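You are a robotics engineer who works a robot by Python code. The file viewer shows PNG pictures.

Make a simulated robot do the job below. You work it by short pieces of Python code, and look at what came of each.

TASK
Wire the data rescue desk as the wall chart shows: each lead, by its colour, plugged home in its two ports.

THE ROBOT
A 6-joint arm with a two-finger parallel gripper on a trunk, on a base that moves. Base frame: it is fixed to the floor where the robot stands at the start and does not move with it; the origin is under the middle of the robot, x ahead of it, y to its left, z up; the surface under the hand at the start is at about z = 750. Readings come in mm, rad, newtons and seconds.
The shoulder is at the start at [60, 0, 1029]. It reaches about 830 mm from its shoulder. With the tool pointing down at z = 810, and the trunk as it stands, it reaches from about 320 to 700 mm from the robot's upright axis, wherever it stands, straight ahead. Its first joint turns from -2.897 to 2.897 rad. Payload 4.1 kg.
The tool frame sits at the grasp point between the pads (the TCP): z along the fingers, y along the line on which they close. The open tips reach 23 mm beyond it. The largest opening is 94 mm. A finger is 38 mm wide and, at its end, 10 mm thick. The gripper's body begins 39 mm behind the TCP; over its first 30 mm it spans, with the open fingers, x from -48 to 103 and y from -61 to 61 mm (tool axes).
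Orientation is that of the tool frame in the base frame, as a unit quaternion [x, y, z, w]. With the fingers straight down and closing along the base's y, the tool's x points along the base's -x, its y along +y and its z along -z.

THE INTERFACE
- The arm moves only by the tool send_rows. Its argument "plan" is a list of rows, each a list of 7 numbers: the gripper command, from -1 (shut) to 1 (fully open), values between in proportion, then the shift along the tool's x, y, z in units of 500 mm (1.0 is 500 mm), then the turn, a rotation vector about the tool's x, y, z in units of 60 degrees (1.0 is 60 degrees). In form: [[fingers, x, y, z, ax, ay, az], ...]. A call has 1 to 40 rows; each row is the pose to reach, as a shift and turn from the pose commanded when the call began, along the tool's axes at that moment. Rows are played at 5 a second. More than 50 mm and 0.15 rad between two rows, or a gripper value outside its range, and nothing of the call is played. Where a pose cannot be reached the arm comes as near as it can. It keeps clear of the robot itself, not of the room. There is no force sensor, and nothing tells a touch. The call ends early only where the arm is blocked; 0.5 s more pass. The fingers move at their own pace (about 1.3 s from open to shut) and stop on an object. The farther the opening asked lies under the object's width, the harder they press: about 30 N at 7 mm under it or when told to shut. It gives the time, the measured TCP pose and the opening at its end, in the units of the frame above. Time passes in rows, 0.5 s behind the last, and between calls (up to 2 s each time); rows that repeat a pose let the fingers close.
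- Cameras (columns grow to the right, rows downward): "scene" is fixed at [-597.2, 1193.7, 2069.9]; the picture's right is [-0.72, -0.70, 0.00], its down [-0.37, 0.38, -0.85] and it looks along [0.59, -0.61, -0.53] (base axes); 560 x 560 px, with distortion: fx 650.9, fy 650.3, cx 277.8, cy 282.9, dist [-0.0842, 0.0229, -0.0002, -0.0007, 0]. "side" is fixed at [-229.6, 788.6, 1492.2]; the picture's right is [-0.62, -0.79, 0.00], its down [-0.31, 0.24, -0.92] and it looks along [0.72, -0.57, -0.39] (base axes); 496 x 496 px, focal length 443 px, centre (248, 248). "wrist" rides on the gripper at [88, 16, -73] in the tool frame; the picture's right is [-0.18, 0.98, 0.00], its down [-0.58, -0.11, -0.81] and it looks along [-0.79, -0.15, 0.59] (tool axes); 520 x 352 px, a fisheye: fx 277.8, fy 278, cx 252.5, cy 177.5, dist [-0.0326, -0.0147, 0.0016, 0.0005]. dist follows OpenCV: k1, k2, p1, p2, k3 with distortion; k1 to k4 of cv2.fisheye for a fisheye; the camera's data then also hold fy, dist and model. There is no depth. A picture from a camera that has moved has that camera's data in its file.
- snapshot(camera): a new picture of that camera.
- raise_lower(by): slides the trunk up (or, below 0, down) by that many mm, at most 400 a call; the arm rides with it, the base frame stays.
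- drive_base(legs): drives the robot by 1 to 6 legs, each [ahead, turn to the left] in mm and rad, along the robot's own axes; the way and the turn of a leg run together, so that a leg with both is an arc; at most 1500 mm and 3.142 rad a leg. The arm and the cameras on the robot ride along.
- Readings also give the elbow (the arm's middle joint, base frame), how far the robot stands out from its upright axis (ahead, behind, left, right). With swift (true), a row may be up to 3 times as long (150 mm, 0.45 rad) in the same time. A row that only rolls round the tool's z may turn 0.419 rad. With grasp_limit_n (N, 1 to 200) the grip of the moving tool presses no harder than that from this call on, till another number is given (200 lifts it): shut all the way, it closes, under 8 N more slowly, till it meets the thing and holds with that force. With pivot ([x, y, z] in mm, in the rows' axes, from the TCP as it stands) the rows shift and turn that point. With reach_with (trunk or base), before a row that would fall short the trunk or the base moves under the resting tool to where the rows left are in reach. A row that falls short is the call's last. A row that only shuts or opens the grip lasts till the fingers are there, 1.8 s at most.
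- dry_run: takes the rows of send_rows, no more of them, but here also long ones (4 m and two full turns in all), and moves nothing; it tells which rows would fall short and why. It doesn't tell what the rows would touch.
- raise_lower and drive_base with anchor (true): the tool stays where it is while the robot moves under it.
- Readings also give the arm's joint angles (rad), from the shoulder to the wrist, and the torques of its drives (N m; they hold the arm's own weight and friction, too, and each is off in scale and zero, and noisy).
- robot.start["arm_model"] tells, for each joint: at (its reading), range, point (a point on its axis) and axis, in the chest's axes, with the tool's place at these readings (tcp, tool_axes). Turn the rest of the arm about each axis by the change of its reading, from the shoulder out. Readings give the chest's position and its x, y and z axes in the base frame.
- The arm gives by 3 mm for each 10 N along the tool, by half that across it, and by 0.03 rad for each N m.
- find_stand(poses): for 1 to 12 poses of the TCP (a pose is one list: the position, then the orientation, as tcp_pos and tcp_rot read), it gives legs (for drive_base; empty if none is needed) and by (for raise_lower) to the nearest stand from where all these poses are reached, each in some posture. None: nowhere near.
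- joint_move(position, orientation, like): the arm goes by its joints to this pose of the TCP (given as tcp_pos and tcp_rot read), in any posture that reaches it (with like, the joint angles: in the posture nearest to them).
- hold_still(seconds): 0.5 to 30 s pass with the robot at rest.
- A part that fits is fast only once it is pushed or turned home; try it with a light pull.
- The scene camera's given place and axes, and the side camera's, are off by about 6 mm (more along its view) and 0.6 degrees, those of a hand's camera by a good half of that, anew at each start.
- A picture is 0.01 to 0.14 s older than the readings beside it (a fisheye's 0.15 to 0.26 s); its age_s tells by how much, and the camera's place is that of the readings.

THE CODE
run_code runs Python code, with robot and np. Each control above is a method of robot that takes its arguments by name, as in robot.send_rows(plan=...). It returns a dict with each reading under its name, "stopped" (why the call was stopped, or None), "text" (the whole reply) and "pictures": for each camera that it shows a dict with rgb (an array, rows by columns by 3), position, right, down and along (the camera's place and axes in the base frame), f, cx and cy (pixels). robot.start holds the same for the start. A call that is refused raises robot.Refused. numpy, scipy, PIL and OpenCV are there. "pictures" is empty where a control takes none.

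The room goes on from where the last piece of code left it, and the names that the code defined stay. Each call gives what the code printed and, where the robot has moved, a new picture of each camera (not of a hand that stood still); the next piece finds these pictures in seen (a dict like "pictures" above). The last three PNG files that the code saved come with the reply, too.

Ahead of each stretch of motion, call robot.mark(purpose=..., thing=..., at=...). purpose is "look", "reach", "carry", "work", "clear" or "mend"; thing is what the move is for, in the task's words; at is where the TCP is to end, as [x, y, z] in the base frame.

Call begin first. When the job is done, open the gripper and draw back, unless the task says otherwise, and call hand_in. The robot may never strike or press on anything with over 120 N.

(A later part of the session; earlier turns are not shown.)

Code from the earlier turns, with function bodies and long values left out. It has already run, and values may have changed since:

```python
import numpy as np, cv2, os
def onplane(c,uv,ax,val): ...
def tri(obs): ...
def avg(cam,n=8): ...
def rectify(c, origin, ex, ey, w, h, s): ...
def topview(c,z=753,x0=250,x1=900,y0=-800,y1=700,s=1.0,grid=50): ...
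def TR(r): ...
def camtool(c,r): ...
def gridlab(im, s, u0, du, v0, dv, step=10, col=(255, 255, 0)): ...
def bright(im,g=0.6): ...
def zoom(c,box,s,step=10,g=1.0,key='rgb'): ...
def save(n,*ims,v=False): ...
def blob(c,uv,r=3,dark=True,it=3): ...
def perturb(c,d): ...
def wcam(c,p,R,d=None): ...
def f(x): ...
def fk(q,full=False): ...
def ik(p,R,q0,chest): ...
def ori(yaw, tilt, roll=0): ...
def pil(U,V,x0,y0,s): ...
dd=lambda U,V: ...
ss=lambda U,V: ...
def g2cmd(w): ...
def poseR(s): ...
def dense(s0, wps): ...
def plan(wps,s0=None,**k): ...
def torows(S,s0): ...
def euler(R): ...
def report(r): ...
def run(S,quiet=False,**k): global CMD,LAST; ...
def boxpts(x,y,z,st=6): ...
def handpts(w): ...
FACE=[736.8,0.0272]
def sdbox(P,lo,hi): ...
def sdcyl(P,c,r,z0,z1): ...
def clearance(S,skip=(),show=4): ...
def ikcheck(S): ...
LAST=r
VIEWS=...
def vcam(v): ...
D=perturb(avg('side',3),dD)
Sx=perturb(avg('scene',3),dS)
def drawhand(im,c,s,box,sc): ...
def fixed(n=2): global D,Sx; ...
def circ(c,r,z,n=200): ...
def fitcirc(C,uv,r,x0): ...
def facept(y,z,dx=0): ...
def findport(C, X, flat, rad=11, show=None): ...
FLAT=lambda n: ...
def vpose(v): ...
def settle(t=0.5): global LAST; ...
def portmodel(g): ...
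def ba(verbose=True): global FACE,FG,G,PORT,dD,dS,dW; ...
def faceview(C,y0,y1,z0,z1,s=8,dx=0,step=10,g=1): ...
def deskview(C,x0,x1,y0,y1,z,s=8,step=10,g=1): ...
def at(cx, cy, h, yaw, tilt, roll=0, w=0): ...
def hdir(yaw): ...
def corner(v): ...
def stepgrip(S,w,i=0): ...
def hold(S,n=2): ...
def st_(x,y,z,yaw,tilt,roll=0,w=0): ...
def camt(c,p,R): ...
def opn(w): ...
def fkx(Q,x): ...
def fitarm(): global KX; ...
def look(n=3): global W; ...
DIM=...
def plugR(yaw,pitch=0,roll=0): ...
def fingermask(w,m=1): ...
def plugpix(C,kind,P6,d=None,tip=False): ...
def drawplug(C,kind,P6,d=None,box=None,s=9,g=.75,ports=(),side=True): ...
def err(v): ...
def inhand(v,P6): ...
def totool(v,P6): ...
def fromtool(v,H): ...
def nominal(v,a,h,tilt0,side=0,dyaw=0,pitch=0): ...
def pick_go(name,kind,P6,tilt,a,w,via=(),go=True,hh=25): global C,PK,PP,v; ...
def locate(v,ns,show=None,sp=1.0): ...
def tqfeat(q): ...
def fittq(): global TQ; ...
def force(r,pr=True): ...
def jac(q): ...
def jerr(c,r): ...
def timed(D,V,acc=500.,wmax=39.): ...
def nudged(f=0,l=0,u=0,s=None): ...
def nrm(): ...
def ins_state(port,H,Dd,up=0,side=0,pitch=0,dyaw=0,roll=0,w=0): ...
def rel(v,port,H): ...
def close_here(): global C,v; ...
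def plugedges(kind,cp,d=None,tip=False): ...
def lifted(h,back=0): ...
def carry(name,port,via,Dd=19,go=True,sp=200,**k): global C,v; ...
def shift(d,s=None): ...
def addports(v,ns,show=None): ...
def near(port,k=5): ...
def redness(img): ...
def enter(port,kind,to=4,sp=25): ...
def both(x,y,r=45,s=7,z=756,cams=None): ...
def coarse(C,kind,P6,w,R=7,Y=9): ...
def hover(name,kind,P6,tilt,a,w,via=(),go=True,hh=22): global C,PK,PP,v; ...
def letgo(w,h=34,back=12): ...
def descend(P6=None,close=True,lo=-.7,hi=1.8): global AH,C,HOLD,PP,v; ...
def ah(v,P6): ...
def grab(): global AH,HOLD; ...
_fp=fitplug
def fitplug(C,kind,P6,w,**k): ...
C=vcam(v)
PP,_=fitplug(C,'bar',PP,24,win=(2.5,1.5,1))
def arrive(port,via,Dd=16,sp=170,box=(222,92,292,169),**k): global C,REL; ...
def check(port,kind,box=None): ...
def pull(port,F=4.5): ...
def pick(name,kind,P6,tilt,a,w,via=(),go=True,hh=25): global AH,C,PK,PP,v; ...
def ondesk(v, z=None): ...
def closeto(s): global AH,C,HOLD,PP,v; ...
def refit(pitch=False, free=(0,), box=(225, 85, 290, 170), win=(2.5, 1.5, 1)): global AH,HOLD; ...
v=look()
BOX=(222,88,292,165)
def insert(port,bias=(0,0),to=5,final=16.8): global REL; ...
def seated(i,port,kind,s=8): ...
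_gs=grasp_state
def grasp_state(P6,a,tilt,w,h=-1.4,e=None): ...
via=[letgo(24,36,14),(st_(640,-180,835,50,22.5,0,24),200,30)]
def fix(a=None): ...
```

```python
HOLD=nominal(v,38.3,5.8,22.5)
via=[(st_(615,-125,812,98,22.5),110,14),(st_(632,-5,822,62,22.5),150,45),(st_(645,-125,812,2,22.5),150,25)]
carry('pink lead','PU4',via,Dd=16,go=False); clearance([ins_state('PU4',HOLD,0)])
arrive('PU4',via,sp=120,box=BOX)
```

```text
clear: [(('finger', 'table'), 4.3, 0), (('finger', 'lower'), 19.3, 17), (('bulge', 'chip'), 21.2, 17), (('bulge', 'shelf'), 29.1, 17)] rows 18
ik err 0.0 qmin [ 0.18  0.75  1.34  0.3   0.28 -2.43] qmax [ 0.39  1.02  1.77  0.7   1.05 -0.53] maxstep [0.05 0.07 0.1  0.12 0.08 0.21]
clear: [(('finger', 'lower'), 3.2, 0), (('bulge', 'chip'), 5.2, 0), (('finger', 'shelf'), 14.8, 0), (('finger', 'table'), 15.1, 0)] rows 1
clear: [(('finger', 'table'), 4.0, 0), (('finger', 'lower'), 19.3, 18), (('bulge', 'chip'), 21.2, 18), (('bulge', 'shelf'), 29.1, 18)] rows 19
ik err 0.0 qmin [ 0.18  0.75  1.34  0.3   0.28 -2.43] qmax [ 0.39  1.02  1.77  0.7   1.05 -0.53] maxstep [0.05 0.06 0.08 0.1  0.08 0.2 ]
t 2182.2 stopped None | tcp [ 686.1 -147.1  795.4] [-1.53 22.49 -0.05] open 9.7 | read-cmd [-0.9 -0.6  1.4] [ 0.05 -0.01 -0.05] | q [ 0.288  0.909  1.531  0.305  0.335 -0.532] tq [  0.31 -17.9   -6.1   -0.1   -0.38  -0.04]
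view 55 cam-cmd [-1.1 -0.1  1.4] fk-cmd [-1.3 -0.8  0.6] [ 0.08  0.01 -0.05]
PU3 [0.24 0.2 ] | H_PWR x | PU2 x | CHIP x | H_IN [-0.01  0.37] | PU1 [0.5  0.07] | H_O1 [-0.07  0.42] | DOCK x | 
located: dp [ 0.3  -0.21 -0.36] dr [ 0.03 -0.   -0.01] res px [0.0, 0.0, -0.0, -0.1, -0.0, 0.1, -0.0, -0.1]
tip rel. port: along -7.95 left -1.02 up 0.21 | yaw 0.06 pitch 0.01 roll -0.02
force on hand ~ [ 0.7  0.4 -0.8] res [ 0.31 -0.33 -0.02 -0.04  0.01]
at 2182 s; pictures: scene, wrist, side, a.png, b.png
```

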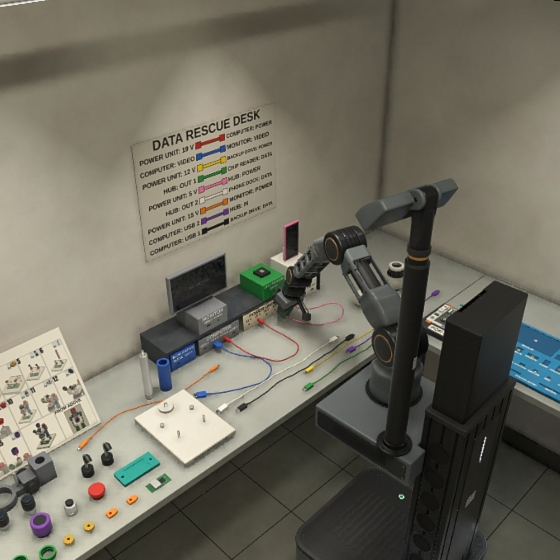

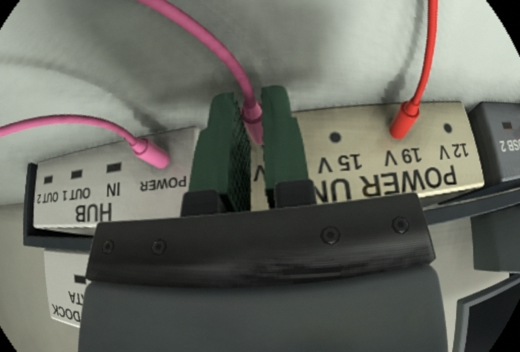

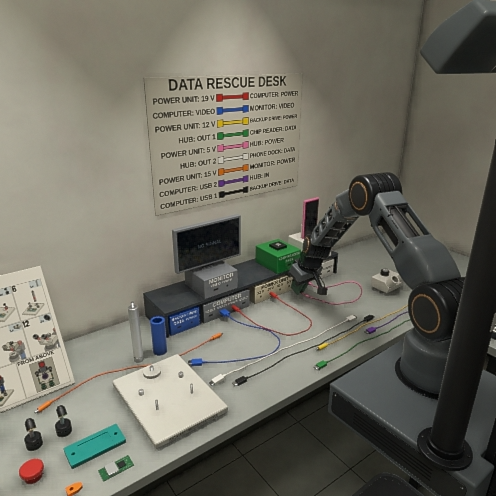

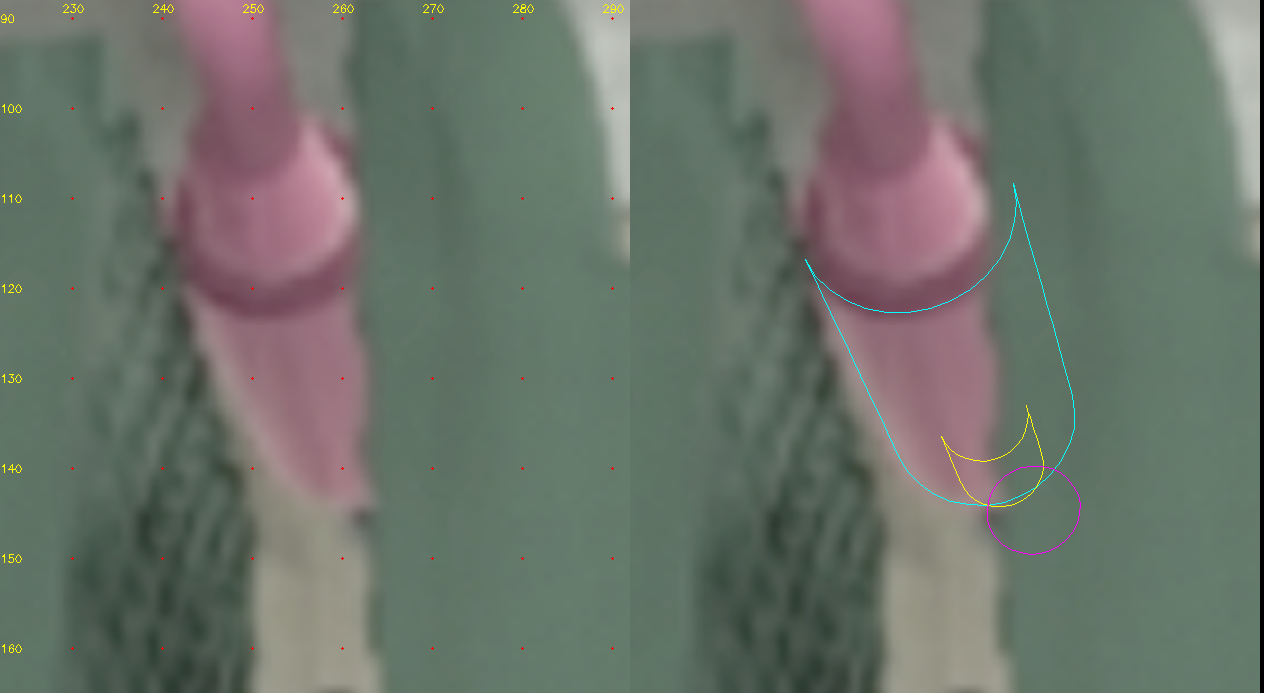

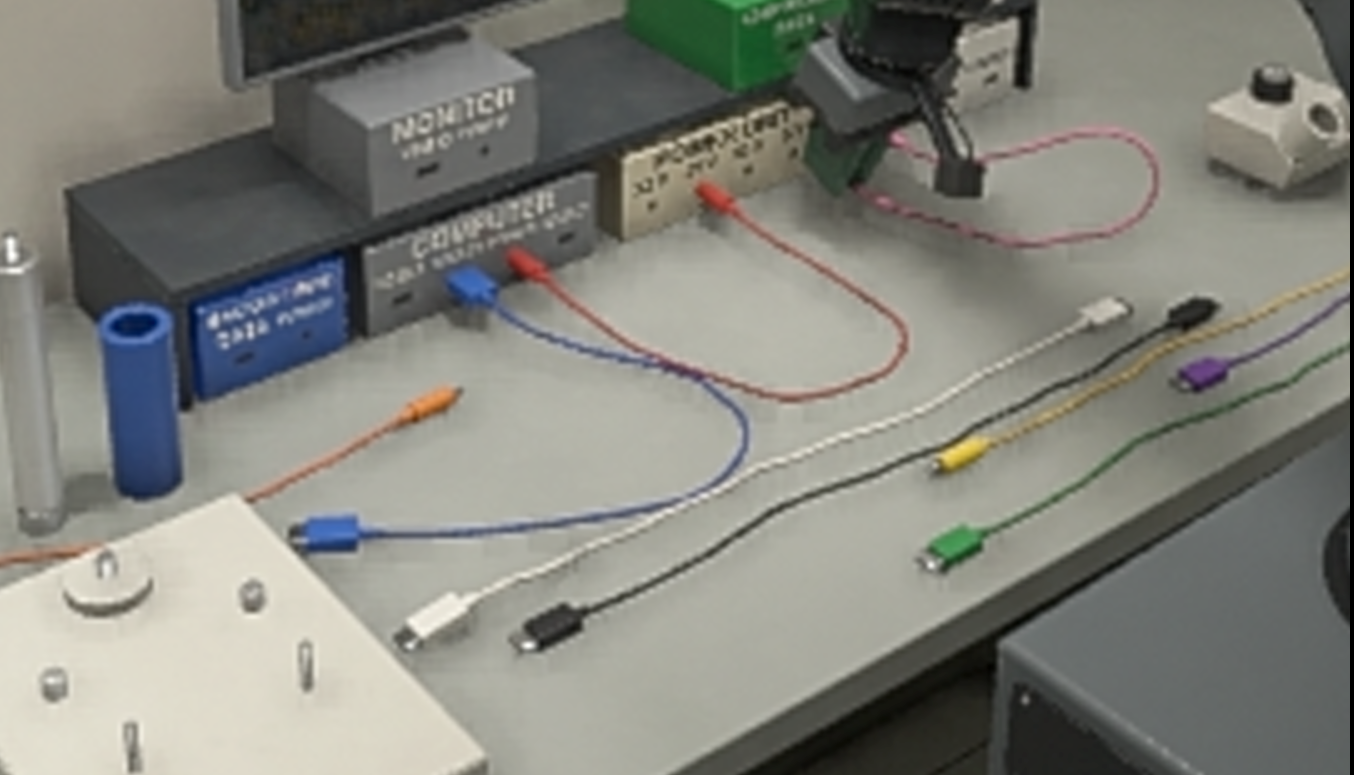

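```python
save('c.png',seated(55,'H_PWR','bar',7),seated(55,'PU2','bar',7))
insert('PU4',bias=(-.6,.1))
fixed(3); save('b.png',bright(topview(Sx,754,330,800,-620,420,1.4),.85),bright(topview(D,754,330,800,-620,420,1.4),.85),v=True)
```

```text
t 2183.9 stopped None | tcp [ 695.7 -147.   794.1] [-1.51 22.26  0.06] open 10.3 | read-cmd [-4.3 -0.5  0.2] [ 0.07 -0.24  0.06] | q [ 0.281  0.937  1.471  0.267  0.372 -0.487] tq [ -0.59 -19.26  -8.37   0.06  -1.25   0.02]
view 56 cam-cmd [-3.2 -0.8  0.8] fk-cmd [-3.1 -0.4  0.5] [ 0.13 -0.43  0.04]
PU3 [ 0.88 -0.13] | H_PWR x | PU2 x | CHIP x | H_IN [ 1.16 -0.06] | PU1 [ 1.05 -0.28] | H_O1 [ 1.21 -0.03] | DOCK [ 1.3  -0.29] | 
located: dp [-0.18 -0.95  0.2 ] dr [ 0.01 -0.   -0.02] res px [0.1, -0.1, -0.0, -0.0, -0.1, 0.1, 0.0, -0.1, -0.1, 0.1]
tip rel. port: along 2.56 left -0.9 up 0.3 | yaw 0.1 pitch -0.43 roll 0.05
force on hand ~ [-5.6  0.4 -0. ] res [-0.59 -1.34 -2.14  0.12 -0.86]
t 2185.3 stopped None | tcp [ 703.7 -147.   793.8] [-1.51 21.43  0.05] open 10.5 | read-cmd [-8.1 -0.2 -0.1] [ 0.07 -1.07  0.05] | q [ 0.276  0.96   1.422  0.234  0.407 -0.449] tq [-2.750e+00 -2.175e+01 -1.340e+01  4.600e-01 -3.280e+00 -2.000e-02]
view 57 cam-cmd [-8.3  0.7  1.1] fk-cmd [-7.1  0.1  0. ] [ 0.11 -1.1   0.08]
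PU3 [0.18 0.34] | H_PWR x | PU2 x | CHIP x | H_IN [1.79 0.61] | PU1 [-0.49  0.16] | H_O1 [2.27 0.7 ] | DOCK [ 2.41 -0.35] | 
located: dp [-1.4  -0.44  0.2 ] dr [ 0.05 -0.01 -0.03] res px [0.0, 0.0, -0.0, -0.1, -0.0, 0.2, -0.0, -0.1, -0.1, 0.1]
tip rel. port: along 8.86 left -0.06 up -0.62 | yaw 0.09 pitch -1.1 roll 0.13
force on hand ~ [-20.3   0.5   1.7] res [-2.75 -3.57 -7.07  0.52 -2.9 ]
t 2186.5 stopped None | tcp [ 703.2 -146.8  793.5] [-1.53 22.49 -0.05] open 10.5 | read-cmd [ 0.2 -0.2 -0.4] [ 0.05 -0.01 -0.05] | q [ 0.278  0.948  1.45   0.258  0.372 -0.471] tq [ -0.85 -18.88  -6.75   0.05  -0.13  -0.09]
view 58 cam-cmd [-1.2  0.9  0. ] fk-cmd [-0.5 -0.6  0.6] [-0.17  0.04 -0.09]
PU3 [-0.46  0.65] | H_PWR x | PU2 x | CHIP x | H_IN [-1.06  0.55] | PU1 [-0.29  0.68] | H_O1 [-1.41  0.55] | DOCK [-1.45  0.87] | 
located: dp [ 0.55  0.59 -0.82] dr [-0.02  0.01  0.02] res px [-0.1, -0.0, -0.1, 0.0, 0.1, -0.0, 0.1, -0.0, 0.1, 0.0]
tip rel. port: along 9.0 left 0.26 up -0.35 | yaw -0.15 pitch 0.03 roll -0.1
force on hand ~ [ 1.  -1.8 -2.3] res [-0.85 -0.83 -0.45  0.12  0.28]
HOME
at 2187 s; pictures: scene, wrist, side, c.png, a.png, b.png
```

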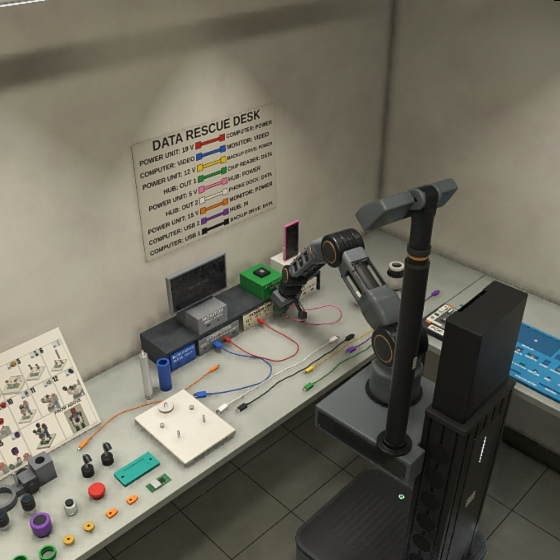

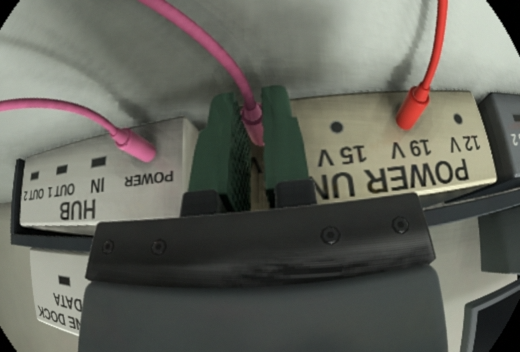

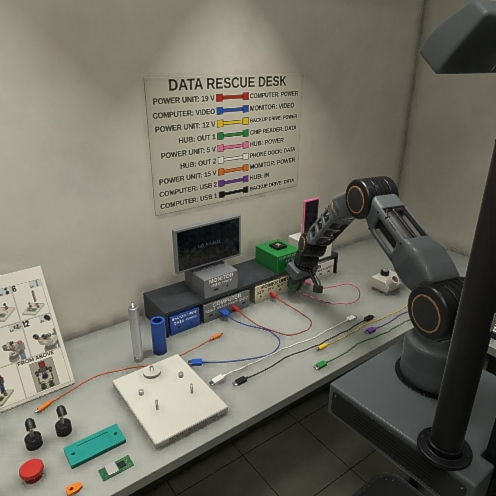

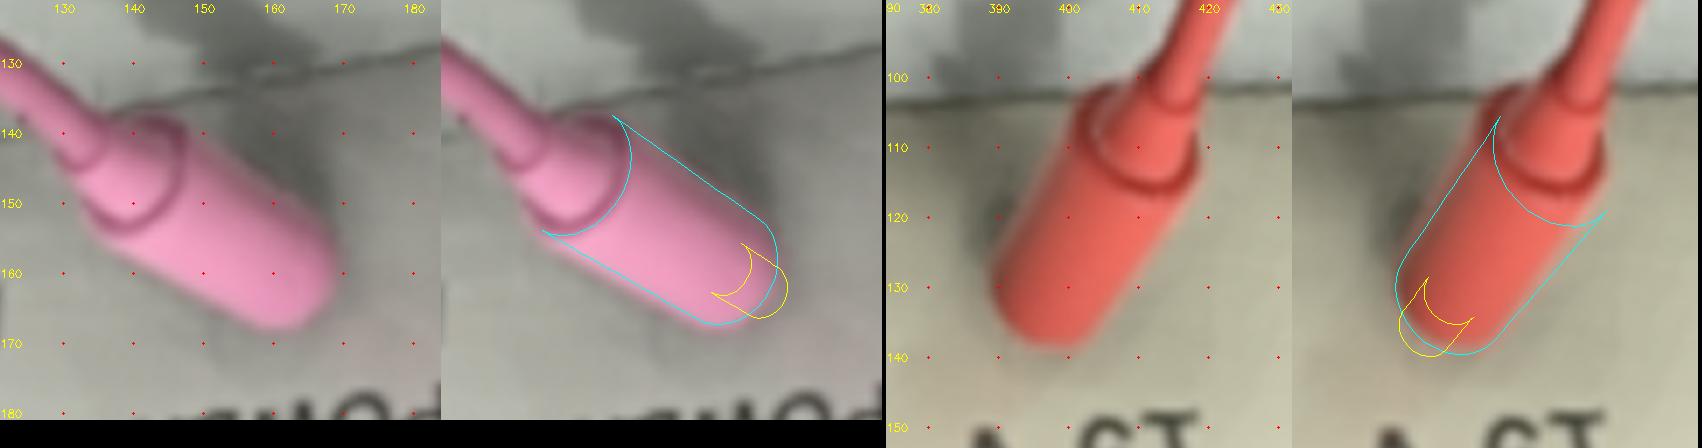

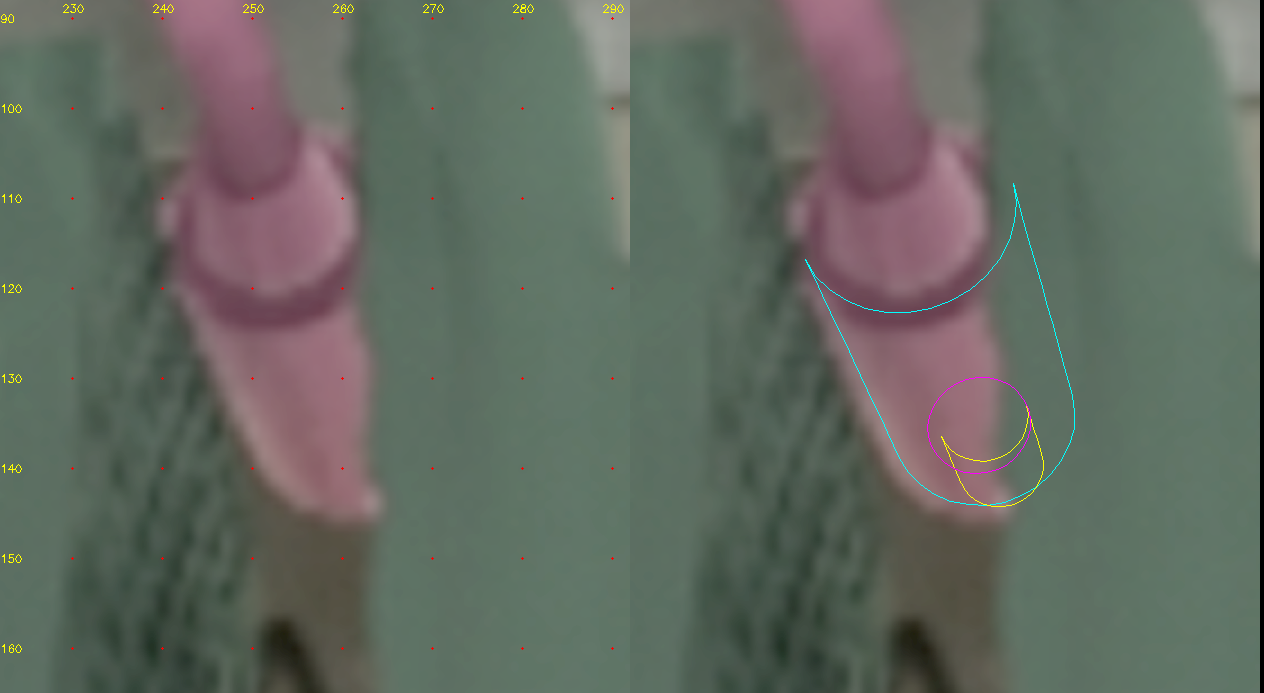

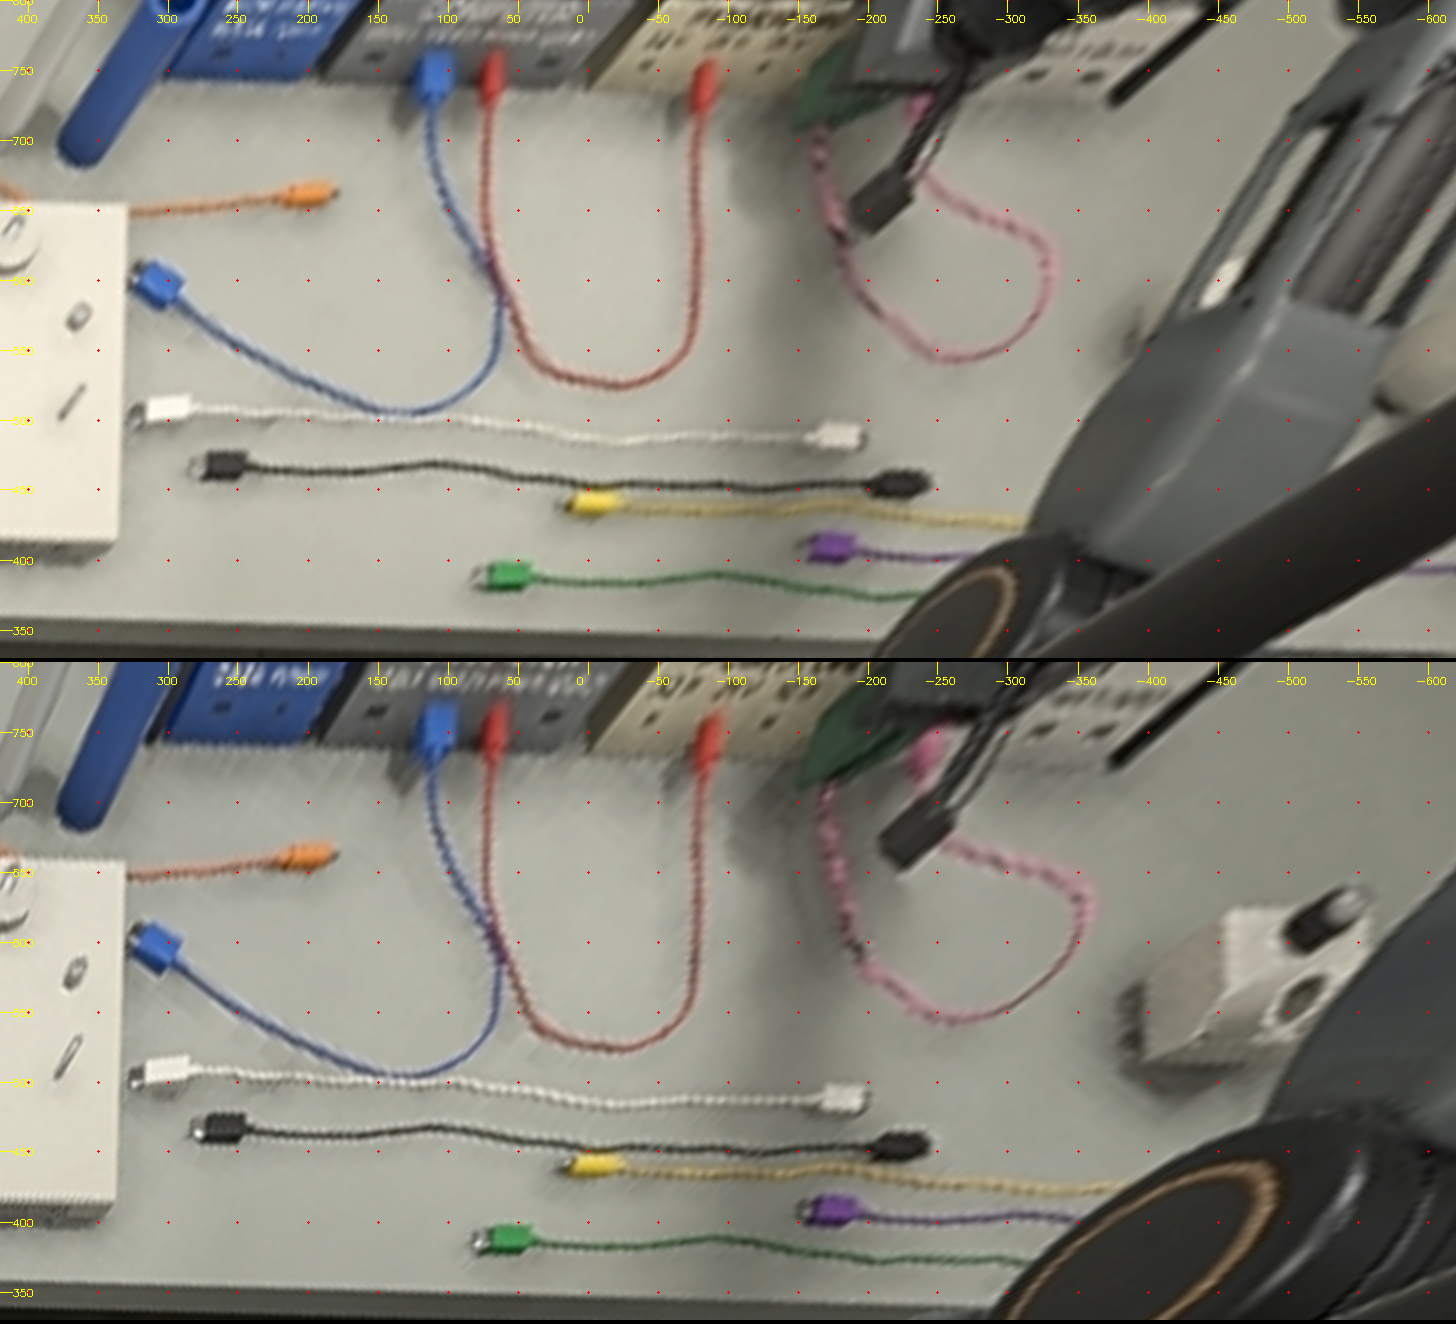

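```python
def seatfit(i,port,kind,w=None,free=(0,4,3)):
    Cv=vcam(VIEWS[i]); P_=np.r_[PORT[port],-np.degrees(np.arctan(FACE[1])),0,0]
    Q,_=_fp(Cv,kind,P_,VIEWS[i]['r']['opening'],free=free,win=(3,2,1.5,1),use=('sidea','sideb','front') if kind=='bar' else None); print('   ',i,port,'gap',round((PORT[port]-Q[:3])@nrm(),2),'dz',round(Q[2]-P_[2],2),'yaw',round(Q[3]-P_[3],1),'pitch',round(Q[4],1)); return Q
for i in (55,56,57,58): seatfit(i,'PU2','bar',free=(0,2,4)); seatfit(i,'H_PWR','bar',free=(0,2,4))
for i in (53,): seatfit(i,'PU2','bar',free=(0,2,4))
for i in (42,43,45): seatfit(i,'C_PWR','bar',free=(0,2,4))
```

```text
plug [734.29 -65.83 770.87  -1.57   3.26   0.  ] {} {'sidea': (12, -0.08), 'sideb': (12, 0.02), 'front': (14, -0.0)}
    55 PU2 gap 0.51 dz -0.44 yaw 0.0 pitch 3.3
plug [ 730.   -216.75  771.96   -1.57    0.94    0.  ] {} {'sidea': (10, 0.52), 'sideb': (12, -0.2), 'front': (14, -0.12)}
    55 H_PWR gap 0.74 dz 0.66 yaw 0.0 pitch 0.9
plug [734.23 -65.83 770.98  -1.57   3.72   0.  ] {} {'sidea': (12, -0.04), 'sideb': (12, -0.04), 'front': (14, -0.02)}
    56 PU2 gap 0.57 dz -0.32 yaw 0.0 pitch 3.7
plug [ 7.3051e+02 -2.1675e+02  7.7164e+02 -1.5700e+00  3.5000e-01  0.0000e+00] {} {'sidea': (12, 0.45), 'sideb': (12, -0.36), 'front': (14, 0.03)}
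    56 H_PWR gap 0.24 dz 0.33 yaw 0.0 pitch 0.4
plug [734.41 -65.83 770.89  -1.57   3.45   0.  ] {} {'sidea': (12, -0.06), 'sideb': (12, -0.01), 'front': (14, -0.02)}
    57 PU2 gap 0.38 dz -0.42 yaw 0.0 pitch 3.4
plug [ 7.3049e+02 -2.1675e+02  7.7173e+02 -1.5700e+00  6.8000e-01  0.0000e+00] {} {'sidea': (12, 0.54), 'sideb': (12, -0.34), 'front': (14, 0.04)}
    57 H_PWR gap 0.25 dz 0.42 yaw 0.0 pitch 0.7
plug [734.36 -65.83 770.97  -1.57   3.29   0.  ] {} {'sidea': (12, -0.06), 'sideb': (12, -0.0), 'front': (14, -0.02)}
    58 PU2 gap 0.43 dz -0.33 yaw 0.0 pitch 3.3
plug [ 7.3082e+02 -2.1675e+02  7.7149e+02 -1.5700e+00 -5.6000e-01  0.0000e+00] {} {'sidea': (12, 0.61), 'sideb': (11, -0.2), 'front': (14, 0.03)}
    58 H_PWR gap -0.07 dz 0.19 yaw 0.0 pitch -0.6
plug [733.51 -65.83 771.69  -1.57   3.04   0.  ] {} {'sidea': (12, 0.1), 'sideb': (12, -0.05), 'front': (14, -0.03)}
    53 PU2 gap 1.28 dz 0.38 yaw 0.0 pitch 3.0
plug [738.49  84.78 771.96  -1.57  -1.81   0.  ] {} {'sidea': (12, 0.06), 'sideb': (12, -0.04), 'front': (14, 0.01)}
    42 C_PWR gap 0.41 dz 0.65 yaw 0.0 pitch -1.8
plug [738.47  84.78 771.93  -1.57  -1.69   0.  ] {} {'sidea': (12, 0.08), 'sideb': (12, -0.08), 'front': (14, 0.02)}
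    43 C_PWR gap 0.43 dz 0.63 yaw 0.0 pitch -1.7
plug [738.47  84.78 771.97  -1.57  -1.27   0.  ] {} {'sidea': (12, 0.11), 'sideb': (11, -0.09), 'front': (14, 0.02)}
    45 C_PWR gap 0.43 dz 0.66 yaw 0.0 pitch -1.3
at 2187 s; pictures: none, as the robot has not moved
```

```python
fixed(5); save('a.png',*[deskview(c,400,510,-260,-140,754,6,10,.8) for c in (D,Sx)])
save('b.png',*[deskview(vcam(VIEWS[i]),400,510,-260,-140,754,5,10,.8) for i in (39,46,41)])
```

```text
at 2187 s; pictures: a.png, b.png
```

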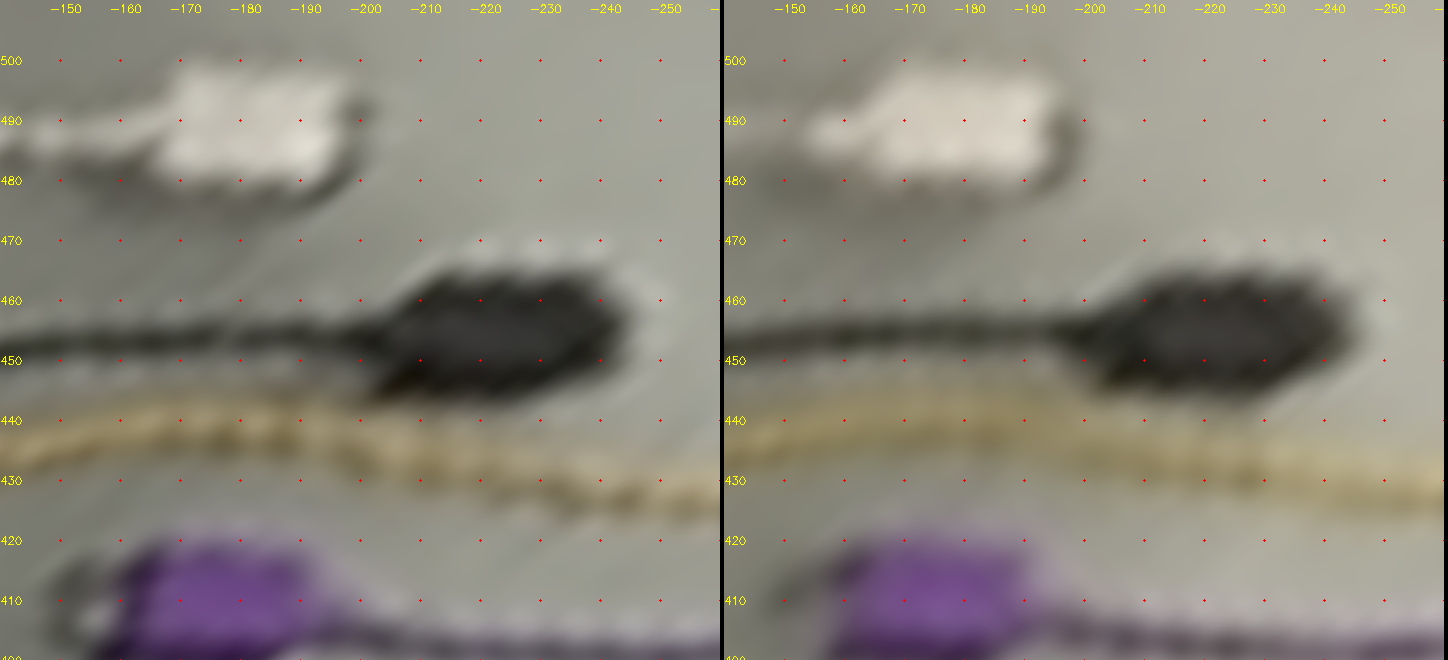

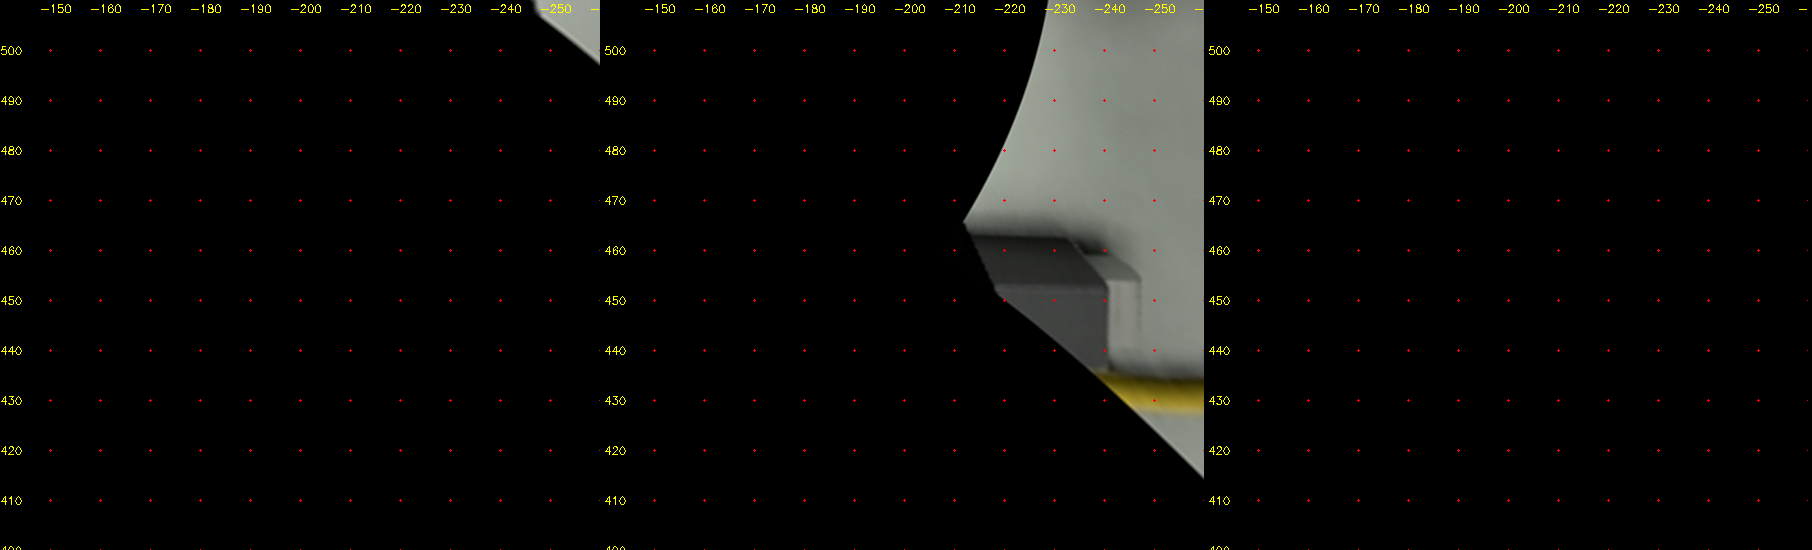

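```python
P0=np.array([452.5,-236.5,754.8,-89,0,0])
via=[letgo(24,36,14),(st_(560,-200,845,-50,22.5,0,24),220,40)]
hover('black lead','usb',P0,22.5,15,24,via=via,hh=28)
save('b.png',deskview(C,410,500,-290,-180,753,7,10,.8))
```

```text
clear: [(('finger', 'lower'), 6.6, 0), (('bulge', 'chip'), 8.6, 0), (('finger', 'shelf'), 14.5, 0), (('finger', 'chip'), 24.3, 0)] rows 16
ik err 0.0 qmin [ 0.28  0.58  1.47 -1.23  0.26 -0.47] qmax [0.46 0.92 2.17 0.26 0.4  2.27] maxstep [0.02 0.09 0.09 0.18 0.05 0.29]
t 2191.3 stopped None | tcp [ 451.7 -227.5  805.9] [-8.893e+01  2.235e+01 -5.000e-02] open 23.9 | read-cmd [-0.6 -0.2  1.2] [ 0.07 -0.15 -0.05] | q [ 0.459  0.585  2.176 -1.072  0.393  2.1  ] tq [ 2.700e-01 -1.272e+01 -3.930e+00 -3.000e-01  2.400e-01  1.000e-02]
view 59 cam-cmd [-0.8 -0.3  1.4] fk-cmd [-2.4 -0.3  2. ] [ 0.05 -0.26 -0.02]
plug [ 451.95 -235.59  754.8   -90.5     0.      0.  ] {} {'rear': (12, -0.09), 'front': (12, 0.71), 'sidea': (12, 0.54), 'posta': (2, 0.97), 'bottoma': (3, -0.47), 'sideb': (12, -0.5), 'postb': (4, -0.17), 'bottomb': (3, 0.6)}
moved [-0.6  0.9 -1.5]
at 2191 s; pictures: scene, wrist, side, a.png, b.png
```

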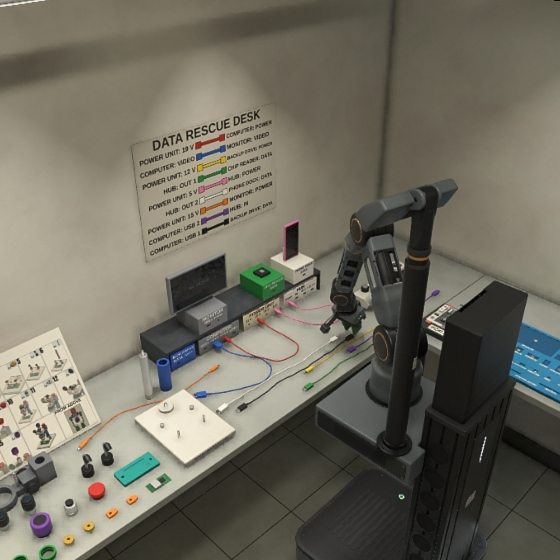

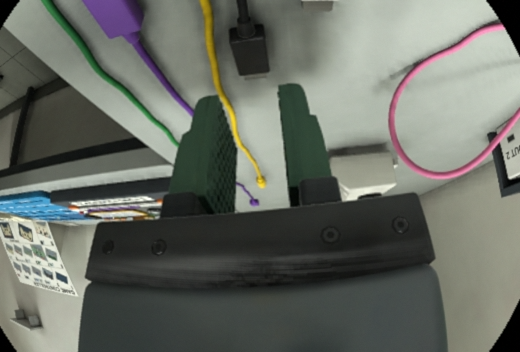

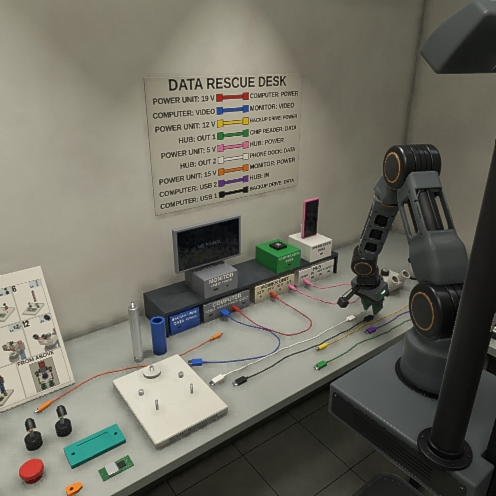

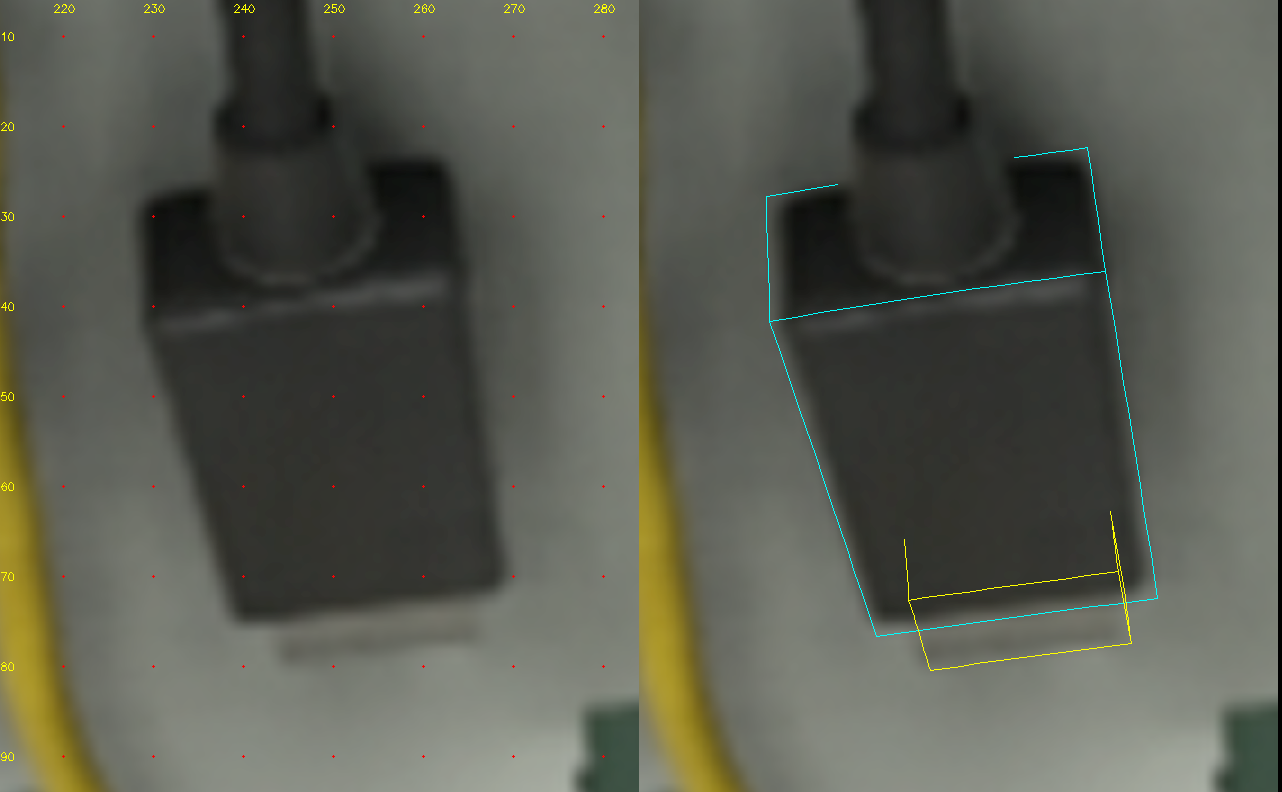

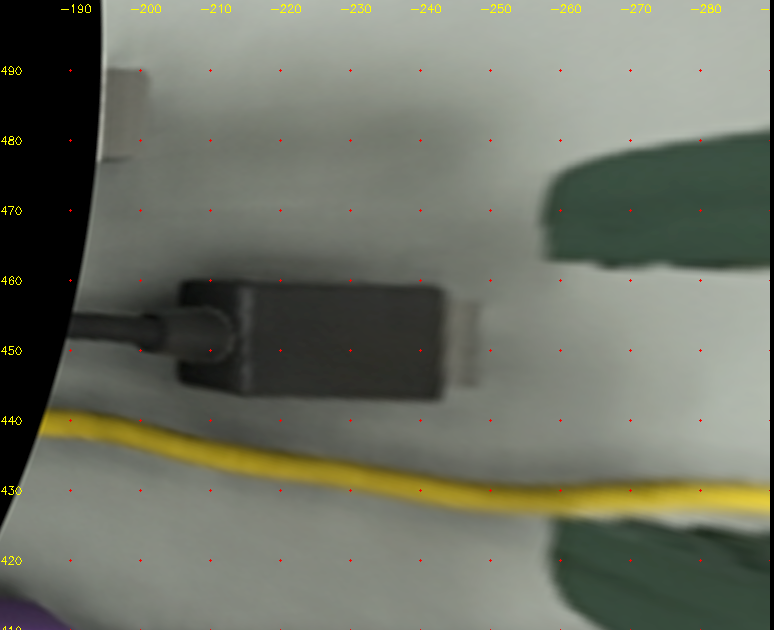

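```python
Q,d_=_fp(C,'usb',PP,24,dims=('L','w','t'),win=(2,1.5,1)); DIM['usb'].update(L=27.4,w=15.0,t=8.4,tl=7.5); ZU=754.6
PP,_=fitplug(C,'usb',np.r_[PP[:2],ZU,PP[3:]],24,win=(2,1.5,1))
PK.update(a=37.5,w=20)
g=grasp_state(PP,37.5,22.5,20,h=-1.0); g[0]+=2.2+.3
l=nudged(46,1.0,0,g); l[3]=g[3]; u=l.copy(); u[2]+=9; u[1]+=3
S=stepgrip(plan([(u,70,6),(l,40,3),(g,45,0)]),20); print(np.round(S[:,:3],1)[::2]); ikcheck(S)
robot.mark(purpose='reach',thing='black lead',at=g[:3].tolist()); run(S,quiet=True); settle(); v=look(); force(LAST); C=vcam(v)
PP,_=fitplug(C,'usb',coarse(C,'usb',PP,20,R=4,Y=6),20,win=(2,1.5,1)); AH=ah(v,PP); save('a.png',drawplug(C,'usb',PP,s=9))
```

```text
plug [ 451.73 -235.12  754.64  -91.36    0.      0.  ] {'L': np.float64(27.06), 'w': np.float64(15.33), 't': np.float64(8.67)} {'rear': (12, 0.03), 'front': (12, 0.0), 'sidea': (12, -0.05), 'posta': (4, 0.14), 'bottoma': (3, -0.02), 'sideb': (12, -0.01), 'postb': (4, 0.02), 'bottomb': (3, -0.01)}
plug [ 451.74 -235.45  754.6   -91.36    0.      0.  ] {} {'rear': (12, -0.2), 'front': (12, 0.08), 'sidea': (12, -0.34), 'posta': (4, -0.06), 'bottoma': (3, 0.07), 'sideb': (12, 0.22), 'postb': (4, 0.26), 'bottomb': (3, -0.15)}
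[[ 453.1 -233.9  799.3]
 [ 454.8 -251.   782.4]
 [ 454.9 -239.5  777.4]
 [ 454.9 -222.1  777.4]
 [ 454.9 -206.7  777.4]]
ik err 0.0 qmin [ 0.4   0.62  2.1  -1.18  0.38  2.13] qmax [ 0.5   0.7   2.16 -1.09  0.4   2.32] maxstep [0.02 0.04 0.03 0.03 0.01 0.04]
t 2193.9 stopped None | tcp [ 453.2 -207.3  778.8] [-9.148e+01  2.241e+01  4.000e-02] open 20.2 | read-cmd [-1.7 -0.6  1.4] [-0.12 -0.09  0.04] | q [ 0.401  0.665  2.166 -1.178  0.393  2.314] tq [ 3.60e-01 -1.29e+01 -3.54e+00 -2.60e-01  3.40e-01 -1.00e-02]
view 60 cam-cmd [-1.4 -2.2  1.4] fk-cmd [-1.  -1.3  2.3] [ 0.11 -0.06  0.13]
force on hand ~ [-0.3  1.   0.7] res [ 0.36  0.01 -0.18 -0.01 -0.01]
plug [ 452.6  -236.65  754.6   -92.33    0.      0.  ] {} {'rear': (12, -0.05), 'front': (12, -0.45), 'sidea': (12, -0.14), 'posta': (4, -0.22), 'bottoma': (3, 0.67), 'sideb': (11, 0.58), 'postb': (4, 0.28), 'lowb': (12, -0.34), 'fpostb': (3, 0.22), 'bottomb': (3, -0.71)}
a,side,h,tilt,dyaw [37.48 -0.75  3.41 22.44 -1.08] corner z 751.19
at 2194 s; pictures: scene, wrist, side, a.png
```

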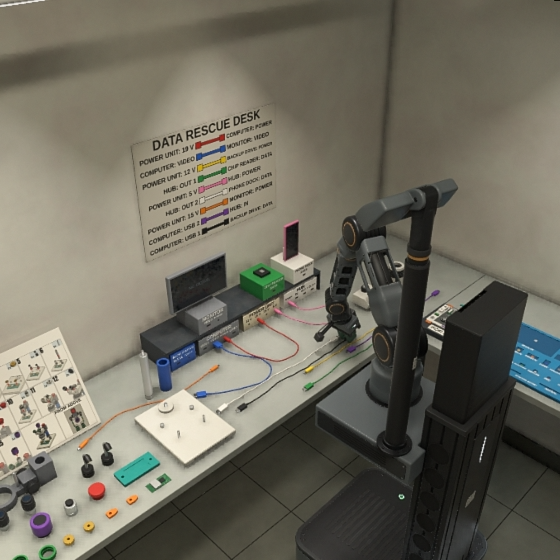

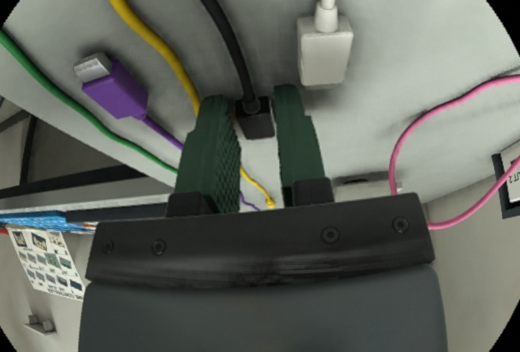

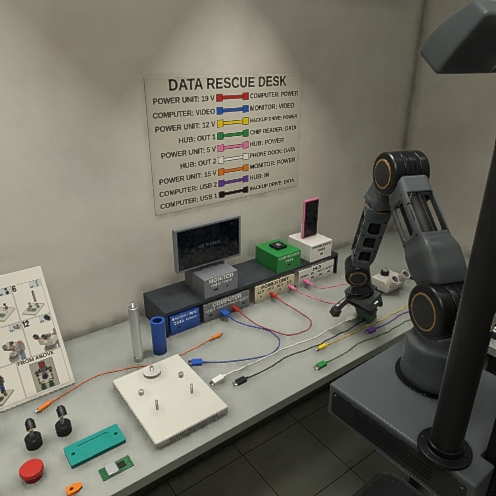

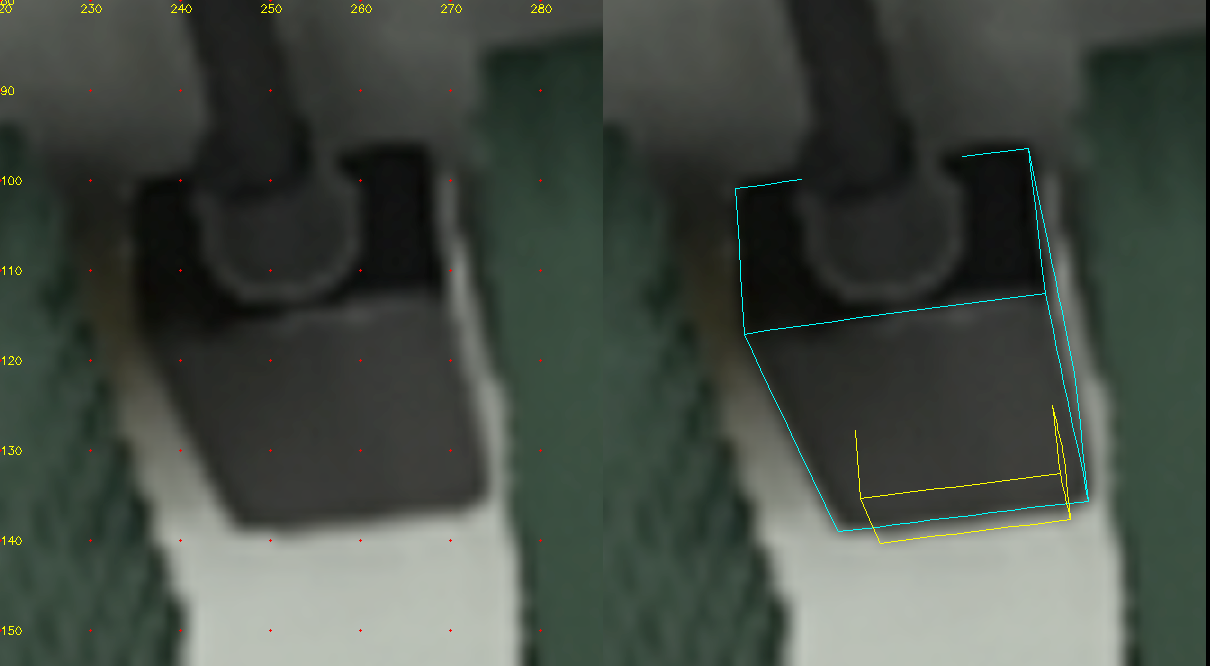

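```python
DIM['usb'].update(L=27.2,w=15.2,t=8.6); ZU=754.7; PP[2]=ZU
s=fix(38.0); s[2]-=1.2
closeto(s); save('b.png',zoom(C,(170,60,300,170),6,10,.6))
```

```text
t 2195.2 stopped None | tcp [ 452.9 -207.3  778.7] [-9.246e+01  2.244e+01  8.000e-02] open 14.8 | read-cmd [-1.8 -1.1  2.5] [-0.02 -0.06  0.08] | q [ 0.4    0.667  2.162 -1.161  0.401  2.316] tq [-2.000e-01 -1.205e+01 -3.380e+00 -2.500e-01 -1.400e-01 -1.000e-02]
view 61 cam-cmd [-1.7 -1.8  3. ] fk-cmd [-1.1 -2.   3.4] [0.09 0.01 0.07]
force on hand ~ [-1.7 -0.   3.8] res [-0.2   0.89 -0.01  0.   -0.5 ]
dz -0.94
a,side,h,tilt,dyaw [3.718e+01 1.800e-01 4.550e+00 2.251e+01 2.000e-02] corner z 750.15
refit da -1.7 g 4.16 -> a 35.48 h 4.55 tilt 22.51
at 2195 s; pictures: scene, wrist, side, a.png, b.png
```

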